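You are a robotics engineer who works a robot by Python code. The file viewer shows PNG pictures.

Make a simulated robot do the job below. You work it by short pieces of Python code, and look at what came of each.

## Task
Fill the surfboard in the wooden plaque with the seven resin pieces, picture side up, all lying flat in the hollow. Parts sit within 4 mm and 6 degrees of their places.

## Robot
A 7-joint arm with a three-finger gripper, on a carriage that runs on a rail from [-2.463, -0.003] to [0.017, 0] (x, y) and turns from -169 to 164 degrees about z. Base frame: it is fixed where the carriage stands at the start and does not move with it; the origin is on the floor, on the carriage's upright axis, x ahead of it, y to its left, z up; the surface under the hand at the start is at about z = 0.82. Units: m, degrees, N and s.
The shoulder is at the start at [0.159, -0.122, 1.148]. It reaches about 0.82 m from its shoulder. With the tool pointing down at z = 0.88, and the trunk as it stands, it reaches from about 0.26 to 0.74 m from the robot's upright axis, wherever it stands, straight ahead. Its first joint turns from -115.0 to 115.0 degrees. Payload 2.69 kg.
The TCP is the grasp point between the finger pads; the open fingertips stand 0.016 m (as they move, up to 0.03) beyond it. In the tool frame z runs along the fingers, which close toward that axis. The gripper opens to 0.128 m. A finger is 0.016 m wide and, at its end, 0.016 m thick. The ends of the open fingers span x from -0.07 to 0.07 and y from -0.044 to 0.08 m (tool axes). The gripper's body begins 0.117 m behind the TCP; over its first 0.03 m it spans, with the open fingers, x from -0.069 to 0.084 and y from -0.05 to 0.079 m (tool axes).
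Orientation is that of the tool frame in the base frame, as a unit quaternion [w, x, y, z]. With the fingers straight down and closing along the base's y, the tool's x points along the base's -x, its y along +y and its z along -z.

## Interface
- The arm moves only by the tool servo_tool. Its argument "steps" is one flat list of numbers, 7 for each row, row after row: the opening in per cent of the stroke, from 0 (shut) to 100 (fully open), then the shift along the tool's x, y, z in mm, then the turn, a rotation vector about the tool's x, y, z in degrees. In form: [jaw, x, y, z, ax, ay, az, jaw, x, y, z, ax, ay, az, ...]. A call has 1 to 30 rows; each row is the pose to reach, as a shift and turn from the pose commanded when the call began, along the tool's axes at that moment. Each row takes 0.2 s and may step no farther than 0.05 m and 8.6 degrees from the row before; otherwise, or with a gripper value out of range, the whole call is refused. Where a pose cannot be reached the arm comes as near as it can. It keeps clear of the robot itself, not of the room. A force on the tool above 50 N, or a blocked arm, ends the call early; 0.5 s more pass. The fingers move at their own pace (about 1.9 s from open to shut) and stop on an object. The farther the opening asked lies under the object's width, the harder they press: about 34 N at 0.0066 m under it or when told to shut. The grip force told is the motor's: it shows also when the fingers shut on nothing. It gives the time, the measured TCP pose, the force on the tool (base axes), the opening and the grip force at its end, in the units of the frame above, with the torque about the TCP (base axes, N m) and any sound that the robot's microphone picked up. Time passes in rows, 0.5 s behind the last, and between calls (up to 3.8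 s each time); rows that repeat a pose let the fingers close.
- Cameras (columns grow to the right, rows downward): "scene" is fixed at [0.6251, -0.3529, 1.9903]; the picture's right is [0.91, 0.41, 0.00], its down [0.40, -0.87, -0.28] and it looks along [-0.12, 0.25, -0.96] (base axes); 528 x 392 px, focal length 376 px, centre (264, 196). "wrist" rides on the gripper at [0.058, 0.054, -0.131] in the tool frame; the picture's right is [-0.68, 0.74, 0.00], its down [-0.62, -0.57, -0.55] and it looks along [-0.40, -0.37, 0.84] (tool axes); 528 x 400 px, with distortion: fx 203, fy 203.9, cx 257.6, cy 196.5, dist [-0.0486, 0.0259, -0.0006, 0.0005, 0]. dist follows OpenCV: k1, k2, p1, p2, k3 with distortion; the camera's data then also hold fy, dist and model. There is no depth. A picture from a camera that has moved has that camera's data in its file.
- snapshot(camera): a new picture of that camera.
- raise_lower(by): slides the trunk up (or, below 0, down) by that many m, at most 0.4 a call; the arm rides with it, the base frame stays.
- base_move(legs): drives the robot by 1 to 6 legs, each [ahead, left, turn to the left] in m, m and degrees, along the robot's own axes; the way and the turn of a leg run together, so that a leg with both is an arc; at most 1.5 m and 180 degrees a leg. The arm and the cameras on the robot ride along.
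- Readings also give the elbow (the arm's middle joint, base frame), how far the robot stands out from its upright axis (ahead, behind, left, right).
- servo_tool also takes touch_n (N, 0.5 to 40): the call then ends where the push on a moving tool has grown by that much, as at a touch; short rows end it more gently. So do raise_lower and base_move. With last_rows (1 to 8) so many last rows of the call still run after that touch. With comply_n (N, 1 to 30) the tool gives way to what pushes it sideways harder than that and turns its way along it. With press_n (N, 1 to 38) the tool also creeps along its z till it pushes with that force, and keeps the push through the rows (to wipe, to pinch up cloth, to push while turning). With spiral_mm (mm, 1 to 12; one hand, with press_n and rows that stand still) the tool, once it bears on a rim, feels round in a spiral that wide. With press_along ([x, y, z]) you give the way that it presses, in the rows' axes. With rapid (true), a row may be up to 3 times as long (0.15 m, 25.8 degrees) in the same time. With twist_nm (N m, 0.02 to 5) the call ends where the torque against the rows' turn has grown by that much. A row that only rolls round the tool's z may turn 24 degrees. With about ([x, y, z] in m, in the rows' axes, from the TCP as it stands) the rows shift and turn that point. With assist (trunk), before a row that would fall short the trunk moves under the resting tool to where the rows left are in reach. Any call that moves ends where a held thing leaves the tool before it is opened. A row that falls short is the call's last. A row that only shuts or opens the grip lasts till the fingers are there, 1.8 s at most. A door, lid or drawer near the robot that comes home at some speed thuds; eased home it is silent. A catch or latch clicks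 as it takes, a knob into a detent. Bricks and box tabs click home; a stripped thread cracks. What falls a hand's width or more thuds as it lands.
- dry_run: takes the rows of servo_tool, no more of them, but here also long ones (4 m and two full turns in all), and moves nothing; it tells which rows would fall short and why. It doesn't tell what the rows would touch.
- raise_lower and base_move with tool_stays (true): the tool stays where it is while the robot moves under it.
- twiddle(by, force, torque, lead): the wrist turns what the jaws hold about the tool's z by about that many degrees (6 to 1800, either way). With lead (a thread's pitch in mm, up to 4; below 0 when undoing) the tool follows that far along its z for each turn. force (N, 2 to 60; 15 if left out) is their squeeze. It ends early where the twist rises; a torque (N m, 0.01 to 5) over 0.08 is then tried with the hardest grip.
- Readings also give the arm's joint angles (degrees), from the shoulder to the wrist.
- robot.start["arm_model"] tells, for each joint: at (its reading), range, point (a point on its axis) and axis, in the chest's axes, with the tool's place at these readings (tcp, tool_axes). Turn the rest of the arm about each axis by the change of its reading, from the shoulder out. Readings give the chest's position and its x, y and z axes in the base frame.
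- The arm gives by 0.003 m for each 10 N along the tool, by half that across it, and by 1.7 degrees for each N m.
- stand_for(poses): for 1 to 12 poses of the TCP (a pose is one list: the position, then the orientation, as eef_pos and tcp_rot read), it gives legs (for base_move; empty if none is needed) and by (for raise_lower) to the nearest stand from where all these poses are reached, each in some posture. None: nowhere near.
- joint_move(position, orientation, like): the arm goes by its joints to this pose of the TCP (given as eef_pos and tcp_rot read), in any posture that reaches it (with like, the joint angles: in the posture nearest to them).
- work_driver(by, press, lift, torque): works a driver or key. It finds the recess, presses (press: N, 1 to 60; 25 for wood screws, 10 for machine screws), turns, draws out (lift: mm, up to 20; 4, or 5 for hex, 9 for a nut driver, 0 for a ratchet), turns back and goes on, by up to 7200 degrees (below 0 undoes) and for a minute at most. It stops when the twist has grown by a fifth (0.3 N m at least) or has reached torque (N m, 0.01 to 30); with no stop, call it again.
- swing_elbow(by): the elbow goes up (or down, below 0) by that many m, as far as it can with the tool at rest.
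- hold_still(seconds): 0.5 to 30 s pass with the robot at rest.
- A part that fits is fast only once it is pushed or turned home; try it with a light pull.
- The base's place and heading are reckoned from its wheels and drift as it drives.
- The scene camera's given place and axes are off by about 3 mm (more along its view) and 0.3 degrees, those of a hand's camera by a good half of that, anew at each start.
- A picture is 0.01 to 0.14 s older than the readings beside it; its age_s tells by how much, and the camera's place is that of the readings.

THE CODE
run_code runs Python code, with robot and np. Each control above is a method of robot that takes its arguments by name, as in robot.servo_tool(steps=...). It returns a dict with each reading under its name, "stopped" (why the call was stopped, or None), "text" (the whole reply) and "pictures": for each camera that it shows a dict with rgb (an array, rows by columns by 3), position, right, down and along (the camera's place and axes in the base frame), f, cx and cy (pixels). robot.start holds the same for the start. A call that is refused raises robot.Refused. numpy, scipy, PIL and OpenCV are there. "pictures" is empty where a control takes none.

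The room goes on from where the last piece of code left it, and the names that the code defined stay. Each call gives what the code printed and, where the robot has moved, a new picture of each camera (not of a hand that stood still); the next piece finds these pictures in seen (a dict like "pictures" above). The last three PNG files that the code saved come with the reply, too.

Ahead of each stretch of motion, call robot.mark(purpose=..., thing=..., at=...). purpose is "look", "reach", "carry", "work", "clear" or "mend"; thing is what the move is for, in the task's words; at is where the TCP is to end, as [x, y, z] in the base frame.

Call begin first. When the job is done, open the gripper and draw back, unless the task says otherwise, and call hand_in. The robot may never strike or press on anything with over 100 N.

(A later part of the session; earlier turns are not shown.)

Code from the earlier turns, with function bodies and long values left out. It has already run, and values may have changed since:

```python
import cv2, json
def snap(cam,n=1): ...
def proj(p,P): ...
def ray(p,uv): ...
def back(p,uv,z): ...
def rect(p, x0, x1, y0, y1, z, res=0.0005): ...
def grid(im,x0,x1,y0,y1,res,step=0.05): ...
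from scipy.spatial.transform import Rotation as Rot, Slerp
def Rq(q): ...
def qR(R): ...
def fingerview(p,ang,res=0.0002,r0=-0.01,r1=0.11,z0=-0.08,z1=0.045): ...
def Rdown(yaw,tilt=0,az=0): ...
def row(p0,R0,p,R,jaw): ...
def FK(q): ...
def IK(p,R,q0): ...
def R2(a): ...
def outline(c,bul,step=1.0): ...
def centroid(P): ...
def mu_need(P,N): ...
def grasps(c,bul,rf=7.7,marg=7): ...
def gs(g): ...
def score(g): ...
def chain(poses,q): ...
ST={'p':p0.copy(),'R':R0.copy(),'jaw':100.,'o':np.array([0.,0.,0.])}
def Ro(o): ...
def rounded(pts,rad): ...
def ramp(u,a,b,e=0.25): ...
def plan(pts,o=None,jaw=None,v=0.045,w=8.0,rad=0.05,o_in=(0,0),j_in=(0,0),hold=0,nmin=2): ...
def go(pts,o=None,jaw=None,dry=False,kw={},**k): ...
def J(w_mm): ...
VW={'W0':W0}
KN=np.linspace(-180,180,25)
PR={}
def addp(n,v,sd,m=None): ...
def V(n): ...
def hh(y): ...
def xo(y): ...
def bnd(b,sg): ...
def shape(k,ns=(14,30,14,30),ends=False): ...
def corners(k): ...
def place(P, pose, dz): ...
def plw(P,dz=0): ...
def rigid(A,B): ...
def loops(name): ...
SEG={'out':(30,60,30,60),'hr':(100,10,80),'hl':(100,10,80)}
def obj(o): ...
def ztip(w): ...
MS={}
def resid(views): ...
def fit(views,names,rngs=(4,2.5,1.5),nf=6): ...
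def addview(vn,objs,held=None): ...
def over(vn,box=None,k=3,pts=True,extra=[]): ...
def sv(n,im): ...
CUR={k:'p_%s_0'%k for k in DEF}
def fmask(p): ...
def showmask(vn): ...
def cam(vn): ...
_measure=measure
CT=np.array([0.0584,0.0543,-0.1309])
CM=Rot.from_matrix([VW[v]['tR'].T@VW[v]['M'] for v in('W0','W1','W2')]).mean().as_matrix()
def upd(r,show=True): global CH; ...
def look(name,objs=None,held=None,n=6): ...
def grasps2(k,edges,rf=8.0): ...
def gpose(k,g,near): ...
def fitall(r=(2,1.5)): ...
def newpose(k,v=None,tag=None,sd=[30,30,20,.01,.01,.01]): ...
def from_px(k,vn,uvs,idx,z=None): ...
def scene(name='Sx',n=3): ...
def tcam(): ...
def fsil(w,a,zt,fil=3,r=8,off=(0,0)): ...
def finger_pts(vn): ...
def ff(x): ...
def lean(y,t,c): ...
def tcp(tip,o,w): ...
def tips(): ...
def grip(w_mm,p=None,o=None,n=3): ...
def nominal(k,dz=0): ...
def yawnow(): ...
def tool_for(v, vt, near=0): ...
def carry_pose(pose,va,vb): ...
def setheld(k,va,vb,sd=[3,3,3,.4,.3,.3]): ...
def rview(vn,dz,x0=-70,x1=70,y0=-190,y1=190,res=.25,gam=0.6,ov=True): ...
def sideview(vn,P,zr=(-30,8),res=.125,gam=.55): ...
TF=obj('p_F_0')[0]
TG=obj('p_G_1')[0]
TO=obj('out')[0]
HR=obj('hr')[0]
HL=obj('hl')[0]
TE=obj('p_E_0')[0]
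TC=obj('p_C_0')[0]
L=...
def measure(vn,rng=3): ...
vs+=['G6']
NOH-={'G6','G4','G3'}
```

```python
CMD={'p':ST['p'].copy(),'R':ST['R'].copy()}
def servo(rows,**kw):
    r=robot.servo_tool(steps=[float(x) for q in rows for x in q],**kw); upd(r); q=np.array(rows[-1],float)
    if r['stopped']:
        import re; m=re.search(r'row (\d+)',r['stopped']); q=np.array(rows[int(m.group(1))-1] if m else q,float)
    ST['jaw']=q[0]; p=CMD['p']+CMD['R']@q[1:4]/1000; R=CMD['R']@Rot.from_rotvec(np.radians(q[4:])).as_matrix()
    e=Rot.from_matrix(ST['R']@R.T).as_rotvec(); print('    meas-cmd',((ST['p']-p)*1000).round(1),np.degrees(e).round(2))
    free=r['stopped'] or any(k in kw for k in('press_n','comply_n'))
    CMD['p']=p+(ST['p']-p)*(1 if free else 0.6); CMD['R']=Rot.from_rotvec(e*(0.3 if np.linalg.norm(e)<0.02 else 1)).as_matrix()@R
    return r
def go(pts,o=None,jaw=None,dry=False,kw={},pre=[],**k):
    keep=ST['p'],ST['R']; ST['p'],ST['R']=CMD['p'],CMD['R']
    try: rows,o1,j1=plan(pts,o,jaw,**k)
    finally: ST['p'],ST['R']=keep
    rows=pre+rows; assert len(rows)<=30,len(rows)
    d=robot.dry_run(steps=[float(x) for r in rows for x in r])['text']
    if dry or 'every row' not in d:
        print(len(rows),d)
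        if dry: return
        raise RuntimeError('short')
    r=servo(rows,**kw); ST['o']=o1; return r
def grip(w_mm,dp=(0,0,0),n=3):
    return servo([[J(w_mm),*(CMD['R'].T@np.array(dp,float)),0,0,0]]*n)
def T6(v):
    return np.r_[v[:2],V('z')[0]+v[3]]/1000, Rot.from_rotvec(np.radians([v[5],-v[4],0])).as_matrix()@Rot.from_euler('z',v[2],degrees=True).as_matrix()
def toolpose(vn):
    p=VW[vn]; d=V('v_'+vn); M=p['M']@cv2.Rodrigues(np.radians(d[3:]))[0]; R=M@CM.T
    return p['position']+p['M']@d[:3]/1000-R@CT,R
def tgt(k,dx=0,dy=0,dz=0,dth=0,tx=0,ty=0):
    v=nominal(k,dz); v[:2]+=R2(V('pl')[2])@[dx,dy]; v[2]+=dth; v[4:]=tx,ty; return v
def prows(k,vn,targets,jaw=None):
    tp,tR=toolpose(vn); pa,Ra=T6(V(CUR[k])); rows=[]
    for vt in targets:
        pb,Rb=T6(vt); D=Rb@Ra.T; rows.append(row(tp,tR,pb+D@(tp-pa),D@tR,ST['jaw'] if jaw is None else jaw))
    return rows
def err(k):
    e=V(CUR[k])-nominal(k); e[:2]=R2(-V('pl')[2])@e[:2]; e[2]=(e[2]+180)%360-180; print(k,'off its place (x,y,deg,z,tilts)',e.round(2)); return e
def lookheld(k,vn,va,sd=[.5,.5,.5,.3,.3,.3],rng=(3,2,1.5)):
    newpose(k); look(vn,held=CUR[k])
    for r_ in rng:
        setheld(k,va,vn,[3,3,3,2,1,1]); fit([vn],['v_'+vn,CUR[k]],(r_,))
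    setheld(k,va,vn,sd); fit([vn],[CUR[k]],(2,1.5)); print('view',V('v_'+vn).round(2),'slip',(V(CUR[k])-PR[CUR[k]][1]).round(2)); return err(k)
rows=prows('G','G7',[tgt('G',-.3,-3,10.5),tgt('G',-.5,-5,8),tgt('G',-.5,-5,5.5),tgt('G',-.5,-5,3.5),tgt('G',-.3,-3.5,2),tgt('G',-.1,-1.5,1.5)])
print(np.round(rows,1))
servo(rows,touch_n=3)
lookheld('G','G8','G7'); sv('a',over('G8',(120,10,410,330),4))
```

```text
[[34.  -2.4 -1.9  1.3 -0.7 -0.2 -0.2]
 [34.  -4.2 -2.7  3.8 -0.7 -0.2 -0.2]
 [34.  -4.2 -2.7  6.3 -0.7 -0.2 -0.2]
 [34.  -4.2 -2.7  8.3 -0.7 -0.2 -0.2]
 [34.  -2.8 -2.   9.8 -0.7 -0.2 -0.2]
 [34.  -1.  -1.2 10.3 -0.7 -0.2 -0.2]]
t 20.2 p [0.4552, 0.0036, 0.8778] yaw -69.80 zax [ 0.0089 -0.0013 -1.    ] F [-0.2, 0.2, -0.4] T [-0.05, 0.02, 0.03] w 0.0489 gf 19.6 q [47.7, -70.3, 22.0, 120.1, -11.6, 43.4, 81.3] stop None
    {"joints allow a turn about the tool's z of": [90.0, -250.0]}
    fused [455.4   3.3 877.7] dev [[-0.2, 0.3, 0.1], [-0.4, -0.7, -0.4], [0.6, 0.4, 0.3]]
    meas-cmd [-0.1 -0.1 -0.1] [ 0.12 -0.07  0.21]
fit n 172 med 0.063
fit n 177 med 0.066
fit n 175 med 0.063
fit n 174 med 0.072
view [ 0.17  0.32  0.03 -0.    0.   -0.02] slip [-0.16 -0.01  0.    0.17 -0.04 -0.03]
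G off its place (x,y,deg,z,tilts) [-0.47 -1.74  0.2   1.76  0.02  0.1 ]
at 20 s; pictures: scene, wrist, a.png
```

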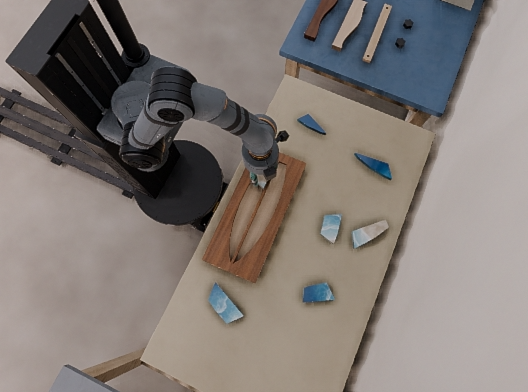

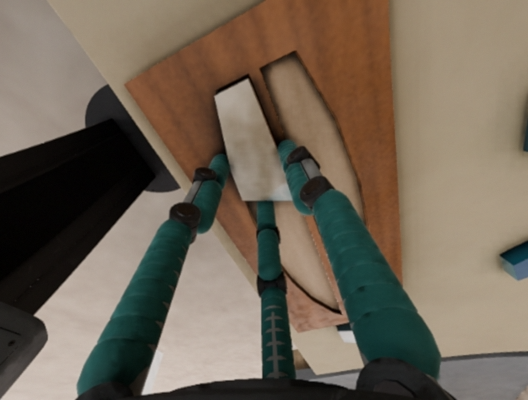

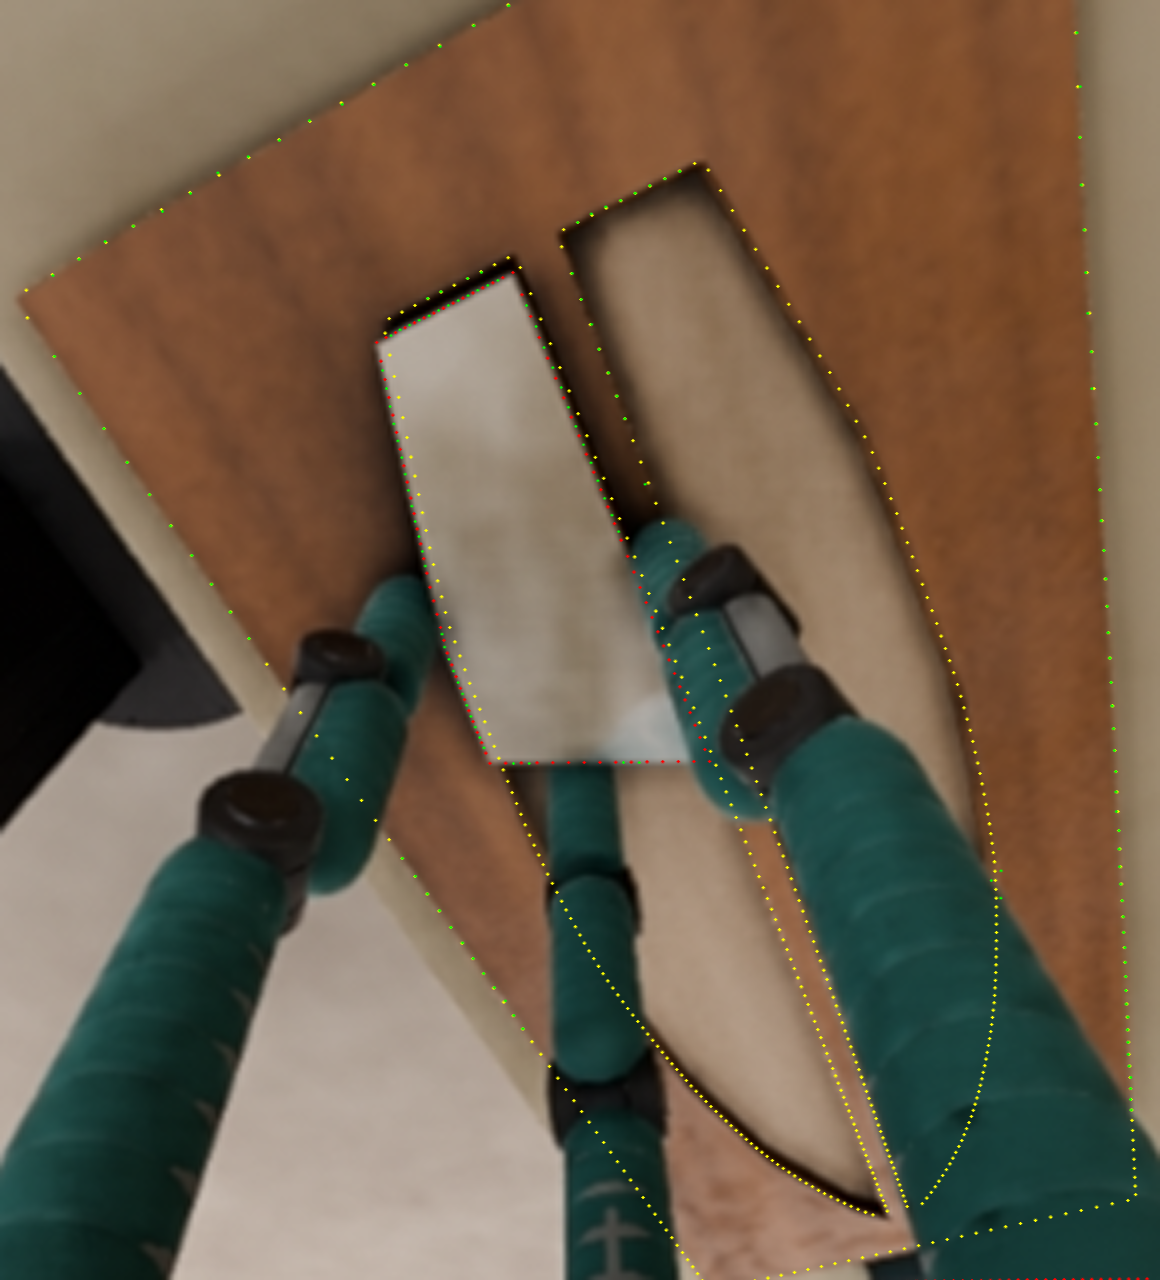

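```python
rows=prows('G','G8',[tgt('G',-.1,-.6,1.3),tgt('G',0,0.2,0.7),tgt('G',0,0.2,-0.3),tgt('G',0,0.2,-1.2),tgt('G',0,0.2,-2)])
servo(rows,touch_n=3)
lookheld('G','G9','G8'); sv('a',over('G9',(170,30,350,230),5))
gA=grasps2('A',(2,1,3))[0]; print(gs(gA),gpose('A',gA,0))
gC=grasps2('C',(0,1,3))[0]; print(gs(gC),gpose('C',gC,0))
```

```text
t 21.3 p [0.4567, 0.0042, 0.8768] yaw -70.21 zax [ 0.0147 -0.0104 -0.9998] F [0.0, 0.7, -0.6] T [0.06, 0.01, 0.01] w 0.0489 gf 20.1 q [47.3, -70.5, 21.9, 120.2, -12.4, 43.4, 83.1] stop stopped in row 3: the force on the tool changed by as much as was asked; the commanded pose now lies on the row's line, as far along as the tool got
    {"joints allow a turn about the tool's z of": [90.0, -250.0], 'stopped in row 3': "the force on the tool changed by as much as was asked; the commanded pose now lies on the row's line, as far along as the tool got"}
    fused [456.2   5.2 877.2] dev [[0.5, -1.0, -0.4], [-0.4, 1.0, -0.5], [-0.1, -0.0, 1.0]]
    meas-cmd [ 0.4 -0.2  1.6] [-0.23 -0.31 -0.13]
fit n 170 med 0.065
fit n 168 med 0.061
fit n 168 med 0.063
fit n 168 med 0.071
view [-0.65  0.35 -0.46 -0.01 -0.02 -0.05] slip [-0.09 -0.06  0.07  0.05 -0.01  0.04]
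G off its place (x,y,deg,z,tilts) [-0.15  0.27 -0.2   1.69  0.22 -0.26]
e(2, 1, 3) c=[ -20.9 -102.7] R=27.5 a=93.4 m=20 dev=27 off=15 mu=0.05 (array([0.51172067, 0.25558416, 0.82232645]), np.float64(-53.105381748813954))
e(0, 3, 1) c=[-28.5  34.3] R=38.3 a=-87.2 m=14 dev=33 off=7 mu=0.16 (array([ 0.71681687, -0.04508594,  0.82232662]), np.float64(13.383086576956657))
at 21 s; pictures: scene, wrist, a.png
```

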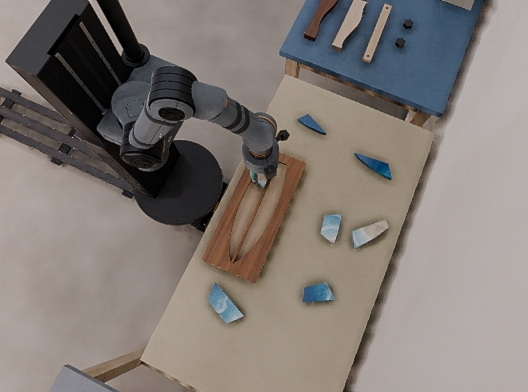

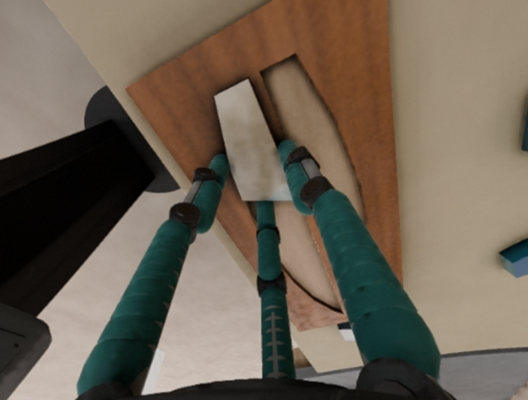

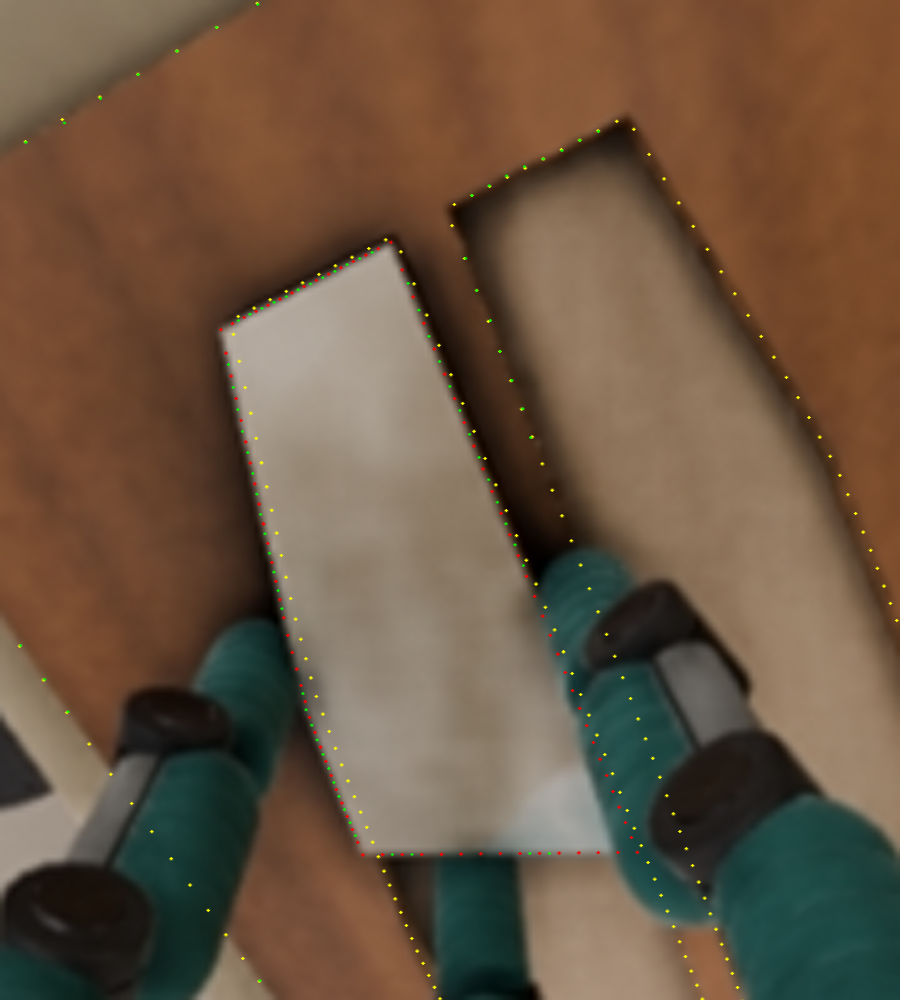

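```python
NAME={'A':'small blue nose resin piece (A)','B':'long blue nose resin piece (B)','C':'pale surf resin piece (C)','D':'long sand tail resin piece (D)','E':'blue middle resin piece (E)','F':'long light-blue middle resin piece (F)','G':'sand-coloured tail resin piece (G)'}
def mark(pu,k,at): robot.mark(purpose=pu,thing=NAME[k],at=[round(float(x),4) for x in at])
def lookset(k,vn,sd=[3,3,3,3,2,2]):
    newpose(k,tgt(k) if False else V(CUR[k]),'in%d'%len(PR),sd); look(vn,held=CUR[k]); fit([vn],['v_'+vn,CUR[k]],(3,2,1.5)); print('view',V('v_'+vn).round(2)); return err(k)
mark('clear','G',ST['p']+[0,0,0.04])
grip(57,n=2)
lookset('G','G10',[3,3,3,3,.1,.1])
c,y=gpose('A',gA,-53); wg=2*(gA['R']-8); ph=tcp(c+[0,0,0.032],y,wg+14)
mark('reach','A',tcp(c+[0,0,0.008],y,wg))
go([np.r_[ST['p'][:2],0.925],np.r_[ph[:2],0.925],ph],o=y,jaw=J(wg+14),o_in=(0.025,0.01),j_in=(0.04,0.02))
look('A1'); vs+=['A1','G10']
fit(['A1'],['v_A1',CUR['A']],(5,3))
fitall((2.5,1.5)); print(V(CUR['A']).round(2),V('v_A1').round(2),V('nose'),V('cuts').round(2)); err('G')
sv('a',over('A1'))
```

```text
t 22.1 p [0.4567, 0.0041, 0.8768] yaw -70.21 zax [ 0.0147 -0.0104 -0.9998] F [0.1, -0.7, -0.4] T [0.01, 0.02, 0.03] w 0.0567 gf 0.1 q [47.3, -70.5, 21.9, 120.2, -12.4, 43.4, 83.1] stop None
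    {'mean force': [-0.24, -0.39, -0.13], "joints allow a turn about the tool's z of": [90.0, -250.0]}
    fused [456.2   5.1 877.2] dev [[0.5, -1.0, -0.4], [-0.4, 1.0, -0.5], [-0.1, -0.0, 1.0]]
    meas-cmd [-0. -0.  0.] [-0.16 -0.22 -0.09]
fit n 188 med 0.095
view [-0.67  0.34 -0.44 -0.   -0.02 -0.05]
G off its place (x,y,deg,z,tilts) [-0.03  0.45 -0.14  1.62  0.21 -0.24]
t 24.6 p [0.5121, 0.2557, 0.887] yaw -53.08 zax [ 0.0018 -0.0009 -1.    ] F [-0.3, 0.4, -0.1] T [-0.01, 0.03, 0.02] w 0.0542 gf 0.0 q [13.8, -58.2, 38.7, 85.6, -17.8, 65.3, 79.7] stop None
    {"joints allow a turn about the tool's z of": [90.0, -250.0]}
    fused [511.5 255.7 886.5] dev [[0.6, -0.0, 0.5], [-1.6, -0.4, -0.9], [0.9, 0.4, 0.5]]
    meas-cmd [-0.3  0.1  2.5] [-0.07 -0.03  0.07]
fit n 289 med 0.117
fit n 3448 med 0.08
z [822.09  15.    22.95   6.  ]
pl [ 486.29 -102.32    1.29]
rect [ 87.96 207.16 177.12   3.91]
cl [0.29 1.35]
mount [-1.2  -0.68  1.14 -0.06  0.29 -0.03]
intr [-0.15 -0.46 -0.26]
[520.92 252.03  63.34  -0.    -0.    -0.  ] [ 0.42  0.13  0.13 -0.01  0.02 -0.03] [-172.94502332 -173.08615165] [-87.07   0.2    9.78  -0.34  70.83   0.44 -66.48   0.51  65.09  -0.33]
G off its place (x,y,deg,z,tilts) [-0.24  0.33 -0.15  1.37  0.21 -0.25]
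at 25 s; pictures: scene, wrist, a.png
```

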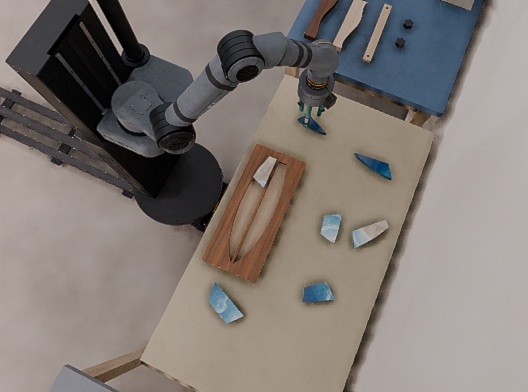

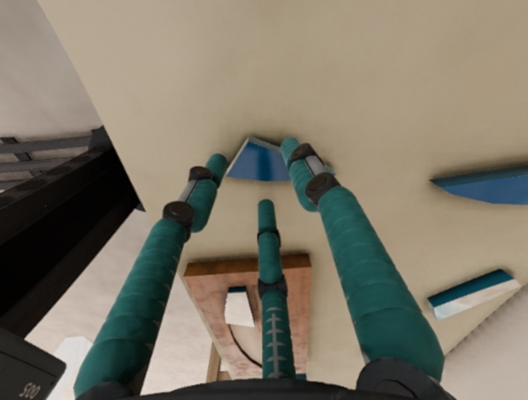

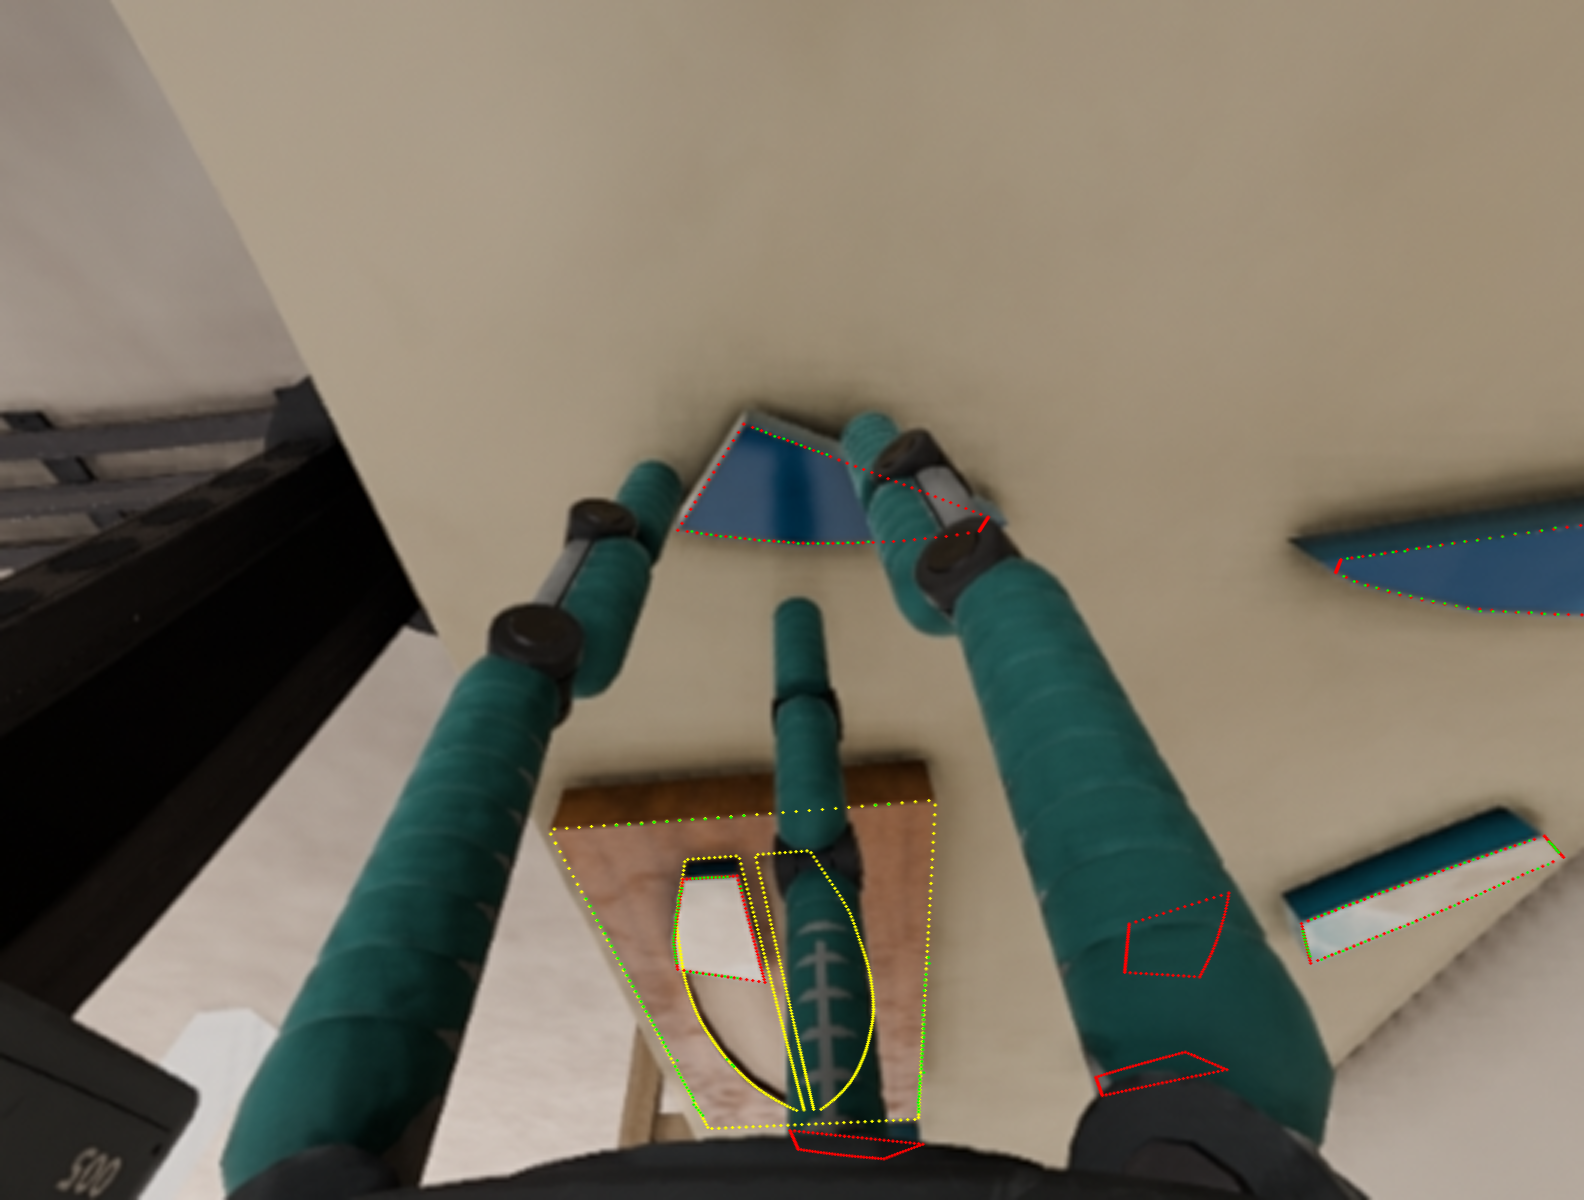

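```python
PR['z'][0][3]=PR['z'][1][3]=4.8
def hh(y):
    h=V('h'); return np.interp(y,KN,h)+np.minimum(np.asarray(y)+180,0)*(h[1]-h[0])/15
def xo(y):
    a=np.minimum(y+4,180); d=(hh(a)-hh(y-4))/(a-y+4); return hh(y)-V('cl')[0]*np.sqrt(1+d*d)
addp('nose',[-179,-179],.01); print(V('h').round(1))
def pick(k,g,vn,depth=7.0,sq=6):
    c,y=gpose(k,g,ST['o'][0]); wg=2*(g['R']-8); p=tcp(c+[0,0,(V('z')[1]-depth)/1000],y,wg)
    tp,tR=toolpose(vn); r=np.array(row(tp,tR,p,Rdown(y),ST['jaw'])); rows=[]
    for fxy,fz in((.5,.12),(.9,.4),(1,.72),(1,.92),(1,1)):
        rows.append([r[0],r[1]*fxy,r[2]*fxy,r[3]*fz,*(r[4:]*fxy)])
    print('descend',r.round(1)); rr=servo(rows,touch_n=5); ST['o']=np.array([y,0,0])
    assert not rr['stopped']
    grip(wg-sq,n=2); print('expected width',round(wg,1))
    newpose(k); look(vn+'g',held=CUR[k]); fit([vn+'g'],['v_'+vn+'g',CUR[k]],(4,2,1.5)); print(V(CUR[k]).round(2),V('v_'+vn+'g').round(2))
    assert ST['r']['grip_force']>10
def carry(k,vt,near=0,zc=0.93):
    p,y=tool_for(V(CUR[k]),vt,near); mark('carry',k,tool_for(V(CUR[k]),tgt(k),near)[0])
    go([np.r_[ST['p'][:2],zc],np.r_[p[:2],zc],p],o=y,o_in=(0.025,0.01))
gA=grasps2('A',(2,1,3))[0]; print(gs(gA))
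pick('A',gA,'A1')
carry('A',tgt('A',-1,5,13))
lookheld('A','A2','A1g'); sv('a',over('A2'))
```

```text
[ 5.6 15.1 23.  29.7 35.4 39.9 43.5 46.8 49.5 51.6 53.4 54.9 56.  56.2 55.9 55.3 54.2 52.5 50.4 48.5 46.2 42.4 38.  33.5 29.1]
e(2, 1, 3) c=[ -20.8 -103.5] R=27.6 a=93.3 m=20 dev=27 off=16 mu=0.05
descend [41.4  0.3  0.3 26.4 -0.   0.1  0.3]
t 26.3 p [0.5123, 0.2569, 0.8598] yaw -53.49 zax [ 0.  0. -1.] F [0.2, 0.1, 0.8] T [-0.03, 0.01, -0.03] w 0.0542 gf 0.0 q [14.7, -59.4, 41.9, 86.9, -16.1, 59.8, 82.2] stop None
    {"joints allow a turn about the tool's z of": [90.0, -250.0]}
    fused [512.  256.7 859. ] dev [[0.3, 0.2, 0.8], [-0.6, -0.5, -0.5], [0.3, 0.3, -0.2]]
    meas-cmd [ 0.4  0.6 -0.1] [-0.13 -0.08 -0.13]
t 27.4 p [0.5123, 0.2569, 0.8598] yaw -53.49 zax [ 0.  0. -1.] F [-0.5, 1.3, -0.2] T [-0.02, -0.01, 0.03] w 0.0395 gf 29.5 q [14.7, -59.3, 41.9, 86.9, -16.1, 59.8, 82.2] stop None
    {'mean force': [-0.06, -0.13, -0.25], "joints allow a turn about the tool's z of": [90.0, -250.0]}
    fused [512.2 256.5 859. ] dev [[0.1, 0.4, 0.8], [-0.7, -0.2, -0.5], [0.5, -0.1, -0.2]]
    meas-cmd [ 0.3  0.1 -0. ] [-0.09 -0.06 -0.12]
expected width 39.2
fit n 178 med 0.096
[521.48 253.15  62.83  -0.     0.    -0.  ] [ 0.09 -0.4   0.61  0.06  0.    0.02]
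t 30.8 p [0.4649, -0.2013, 0.8888] yaw -115.32 zax [ 0.0017  0.0011 -1.    ] F [0.7, 0.1, -0.2] T [0.02, 0.04, -0.01] w 0.0395 gf 28.8 q [61.0, -50.0, 23.9, 112.9, -13.1, 50.2, 90.8] stop None
    {"joints allow a turn about the tool's z of": [80.0, -260.0]}
    fused [ 464.3 -200.6  889.6] dev [[0.6, -0.7, -0.8], [-0.8, 0.6, 0.6], [0.1, 0.1, 0.2]]
    meas-cmd [-1.8  0.6 -0.5] [ 0.05 -0.09 -0.09]
fit n 307 med 0.139
fit n 300 med 0.139
fit n 298 med 0.135
fit n 299 med 0.139
view [-0.76  0.    1.21 -0.02  0.03 -0.06] slip [ 0.1  -0.07  0.12  0.04 -0.05  0.01]
A off its place (x,y,deg,z,tilts) [-3.7   6.09  0.11 12.3  -0.    0.14]
at 31 s; pictures: scene, wrist, a.png
```

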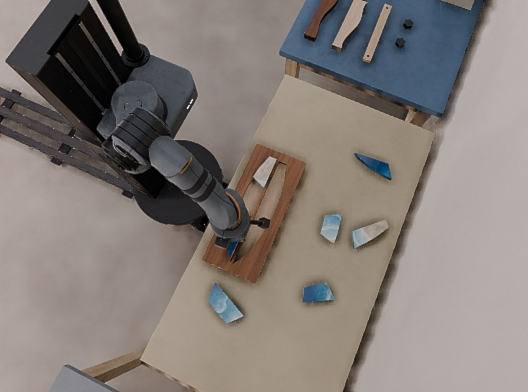

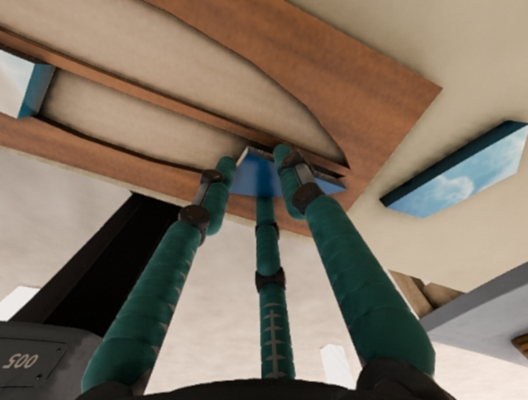

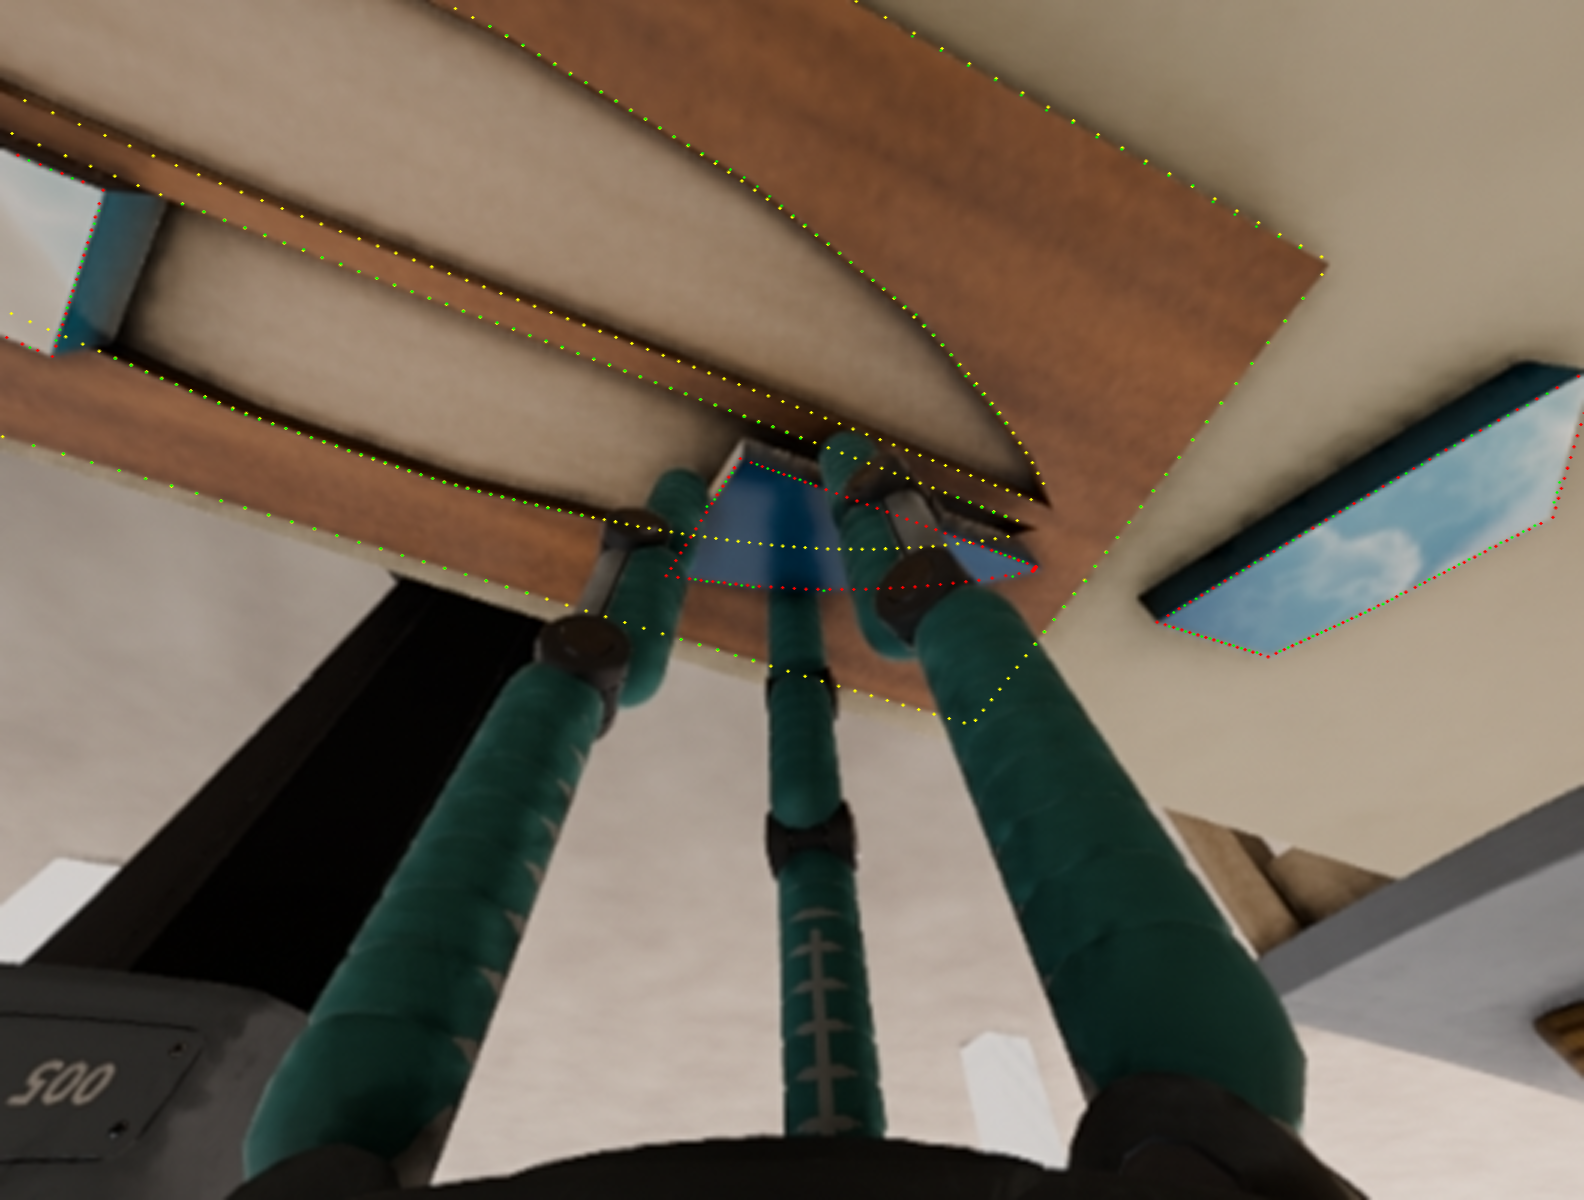

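```python
vs+=['A1g','A2']
PR[CUR['A']][2][:3]=3
fitall((2,1.5)); print(V('h').round(1),V('cuts').round(2),V('v_A2').round(2)); err('G'); err('A'); print(carry_pose('p_A_1','A1g','A2').round(2),V(CUR['A']).round(2))
sv('a',np.rot90(np.hstack([rview('A2',0,y1=110,res=.19,ov=False),rview('A2',0,y1=110,res=.19)])).copy())
HL=obj('hl')[0]; HR=obj('hr')[0]; TG=obj(CUR['G'])[0]
sv('b',np.hstack([sideview('A2',HL[35:75]),sideview('A2',HR[135:170]),sideview('A2',TG[:14])]))
```

```text
fit n 3834 med 0.082
z [822.36  15.    22.92   4.8 ]
pl [ 486.33 -102.59    1.31]
rect [ 87.88 207.22 177.25   3.78]
cl [0.47 1.31]
mount [-1.24 -0.64  1.34 -0.06  0.37 -0.06]
intr [-0.04 -0.15 -0.38]
[ 6.3 15.2 22.9 29.7 35.6 40.1 43.8 47.1 49.8 51.8 53.5 55.1 56.1 56.2 55.8 55.4 54.6 52.9 50.7 48.7 46.4 42.6 38.2 33.7 29.3] [-86.67   0.21  10.28  -0.34  70.79   0.44 -66.5    0.51  64.99  -0.34] [-0.52  0.04  0.38 -0.    0.02 -0.05]
G off its place (x,y,deg,z,tilts) [-0.24  0.53 -0.16  0.26  0.2  -0.27]
A off its place (x,y,deg,z,tilts) [-3.56  5.79  0.12 12.33  0.01  0.12]
[ 465.13 -210.34    1.35   30.85    0.08    0.14] [ 465.02 -210.51    1.42   30.46    0.01    0.12]
at 31 s; pictures: a.png, b.png
```

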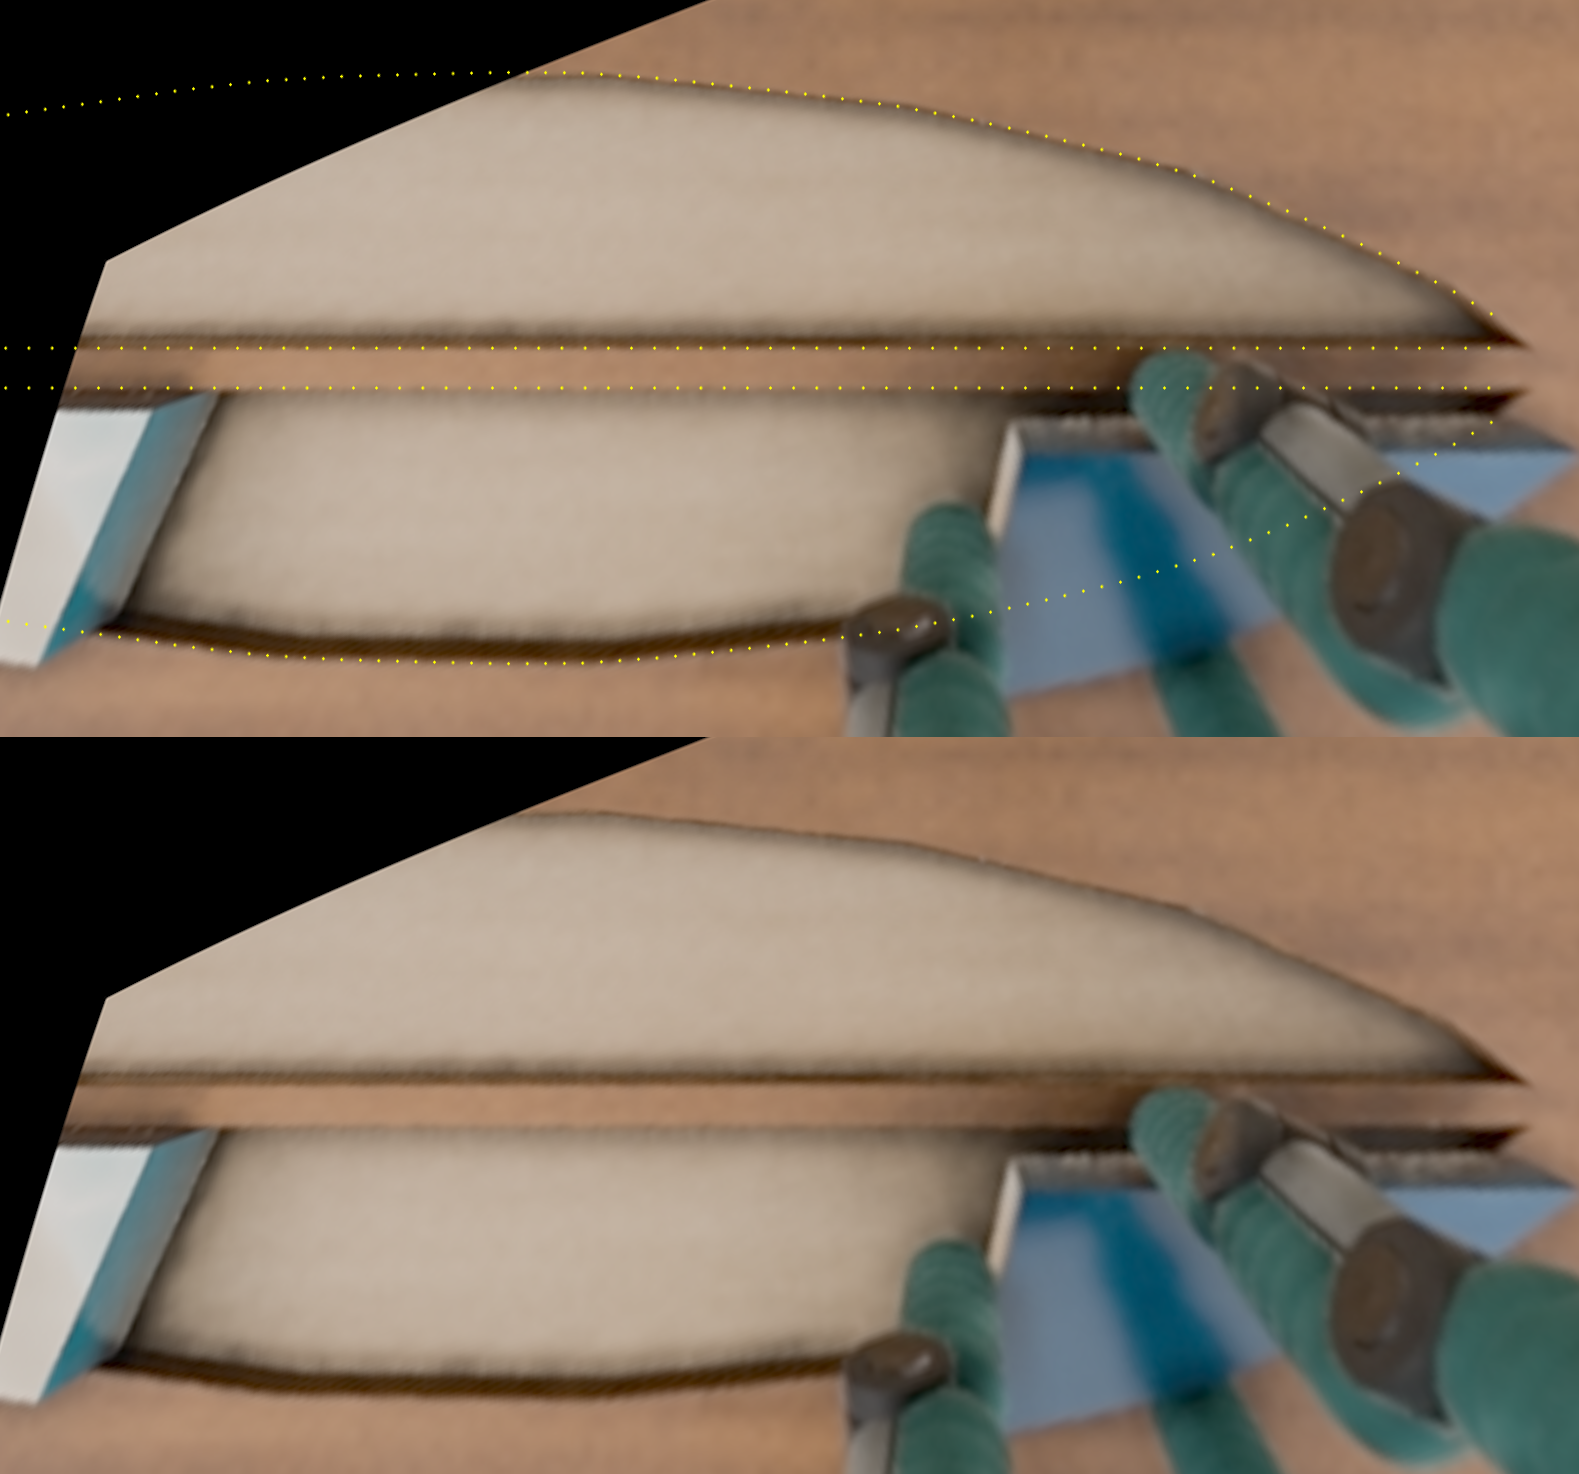

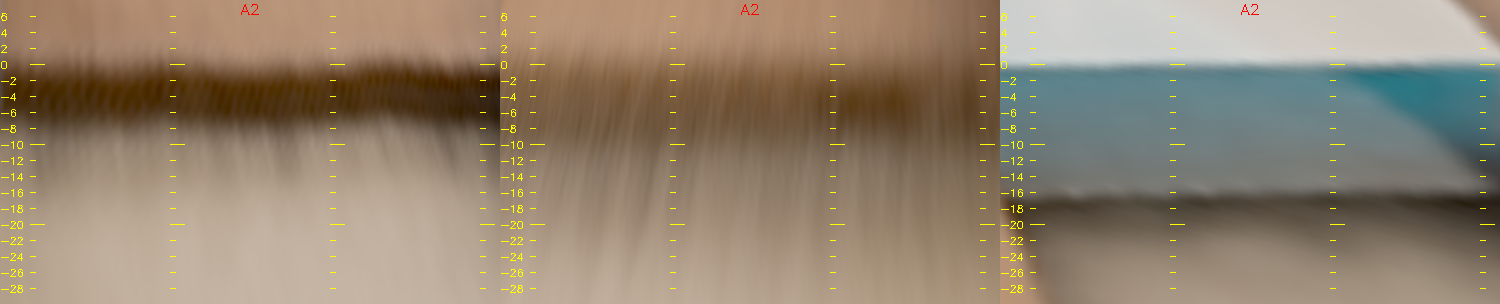

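```python
addp('z',[821.3,16,24,6],[3,.05,.15,.01])
for n in PR:
    if n.startswith('p_') and V(n)[3]>5: PR[n][0][3]+=0; 
ky=np.array([-190,-163,-115.5,-62,-3,58,122,185.]); kh=hh(ky); kh[-1]=27.8; kh[0]=-1
addp('ky',ky[1:-1],4); addp('kh',kh,3)
def hh(y): return np.interp(y,np.r_[-190,V('ky'),185],V('kh'))
ALL=['z','pl','rect','ky','kh','cl','cuts','mount','v_S','intr']
fitall((2,1.5,1.5)); print(V('ky').round(1),V('kh').round(1),V('cuts').round(2),V('v_A2').round(2)); err('G'); err('A')
setheld('A','A1g','A2',[.3,.3,.3,.2,.2,.2]); fit(['A2'],[CUR['A']],(1.5,)); e=err('A')
assert abs(e[0]+3.6)<1 and abs(e[3]-12.5)<1.5
rows=prows('A','A2',[tgt('A',-2,5.5,11),tgt('A',-.8,5.5,8.5),tgt('A',-.8,5.5,6),tgt('A',-.8,5.5,3.8),tgt('A',-.5,4,2.2),tgt('A',-.3,2,1.5)])
servo(rows,touch_n=3)
lookheld('A','A3','A2'); sv('a',over('A3',(150,70,410,260),6))
```

```text
fit n 3973 med 0.078
z [821.35  16.01  23.93   6.  ]
pl [ 486.33 -102.6     1.31]
rect [ 87.87 207.18 177.19   3.86]
cl [0.42 1.25]
mount [-1.24 -0.62  1.39 -0.06  0.36 -0.06]
intr [-0.05 -0.18 -0.37]
[-162.1 -116.5  -62.6   -2.7   57.5  122.5] [-1.8 17.2 37.4 50.  56.2 55.2 46.1 27.9] [-86.77   0.21  10.16  -0.34  70.83   0.44 -66.32   0.51  65.08  -0.34] [-0.54  0.04  0.44  0.01  0.03 -0.05]
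G off its place (x,y,deg,z,tilts) [-0.23  0.48 -0.21  0.44  0.2  -0.27]
A off its place (x,y,deg,z,tilts) [-3.58  5.84  0.19 12.53 -0.01  0.13]
fit n 305 med 0.071
A off its place (x,y,deg,z,tilts) [-3.44  5.91  0.13 12.86  0.07  0.14]
t 32.5 p [0.4679, -0.2014, 0.878] yaw -115.16 zax [-0.0055  0.0012 -1.    ] F [-1.8, 0.1, -0.3] T [-0.02, 0.12, -0.01] w 0.0395 gf 29.0 q [60.7, -49.6, 26.0, 112.6, -12.6, 48.3, 91.4] stop stopped in row 6: the force on the tool changed by as much as was asked; the commanded pose now lies on the row's line, as far along as the tool got
    {"joints allow a turn about the tool's z of": [80.0, -260.0], 'stopped in row 6': "the force on the tool changed by as much as was asked; the commanded pose now lies on the row's line, as far along as the tool got"}
    fused [ 467.5 -201.5  878.3] dev [[0.4, 0.1, -0.3], [-1.0, -0.1, 0.2], [0.6, 0.0, 0.1]]
    meas-cmd [-0.7  3.1 -0.1] [0.13 0.17 0.1 ]
fit n 304 med 0.081
fit n 303 med 0.085
fit n 303 med 0.083
fit n 303 med 0.089
view [-0.62 -0.43  0.09  0.03 -0.06  0.  ] slip [ 0.16  0.02  0.02  0.04 -0.08 -0.01]
A off its place (x,y,deg,z,tilts) [ 0.25  5.46  0.08  1.62 -0.3   0.13]
at 32 s; pictures: scene, wrist, a.png
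```

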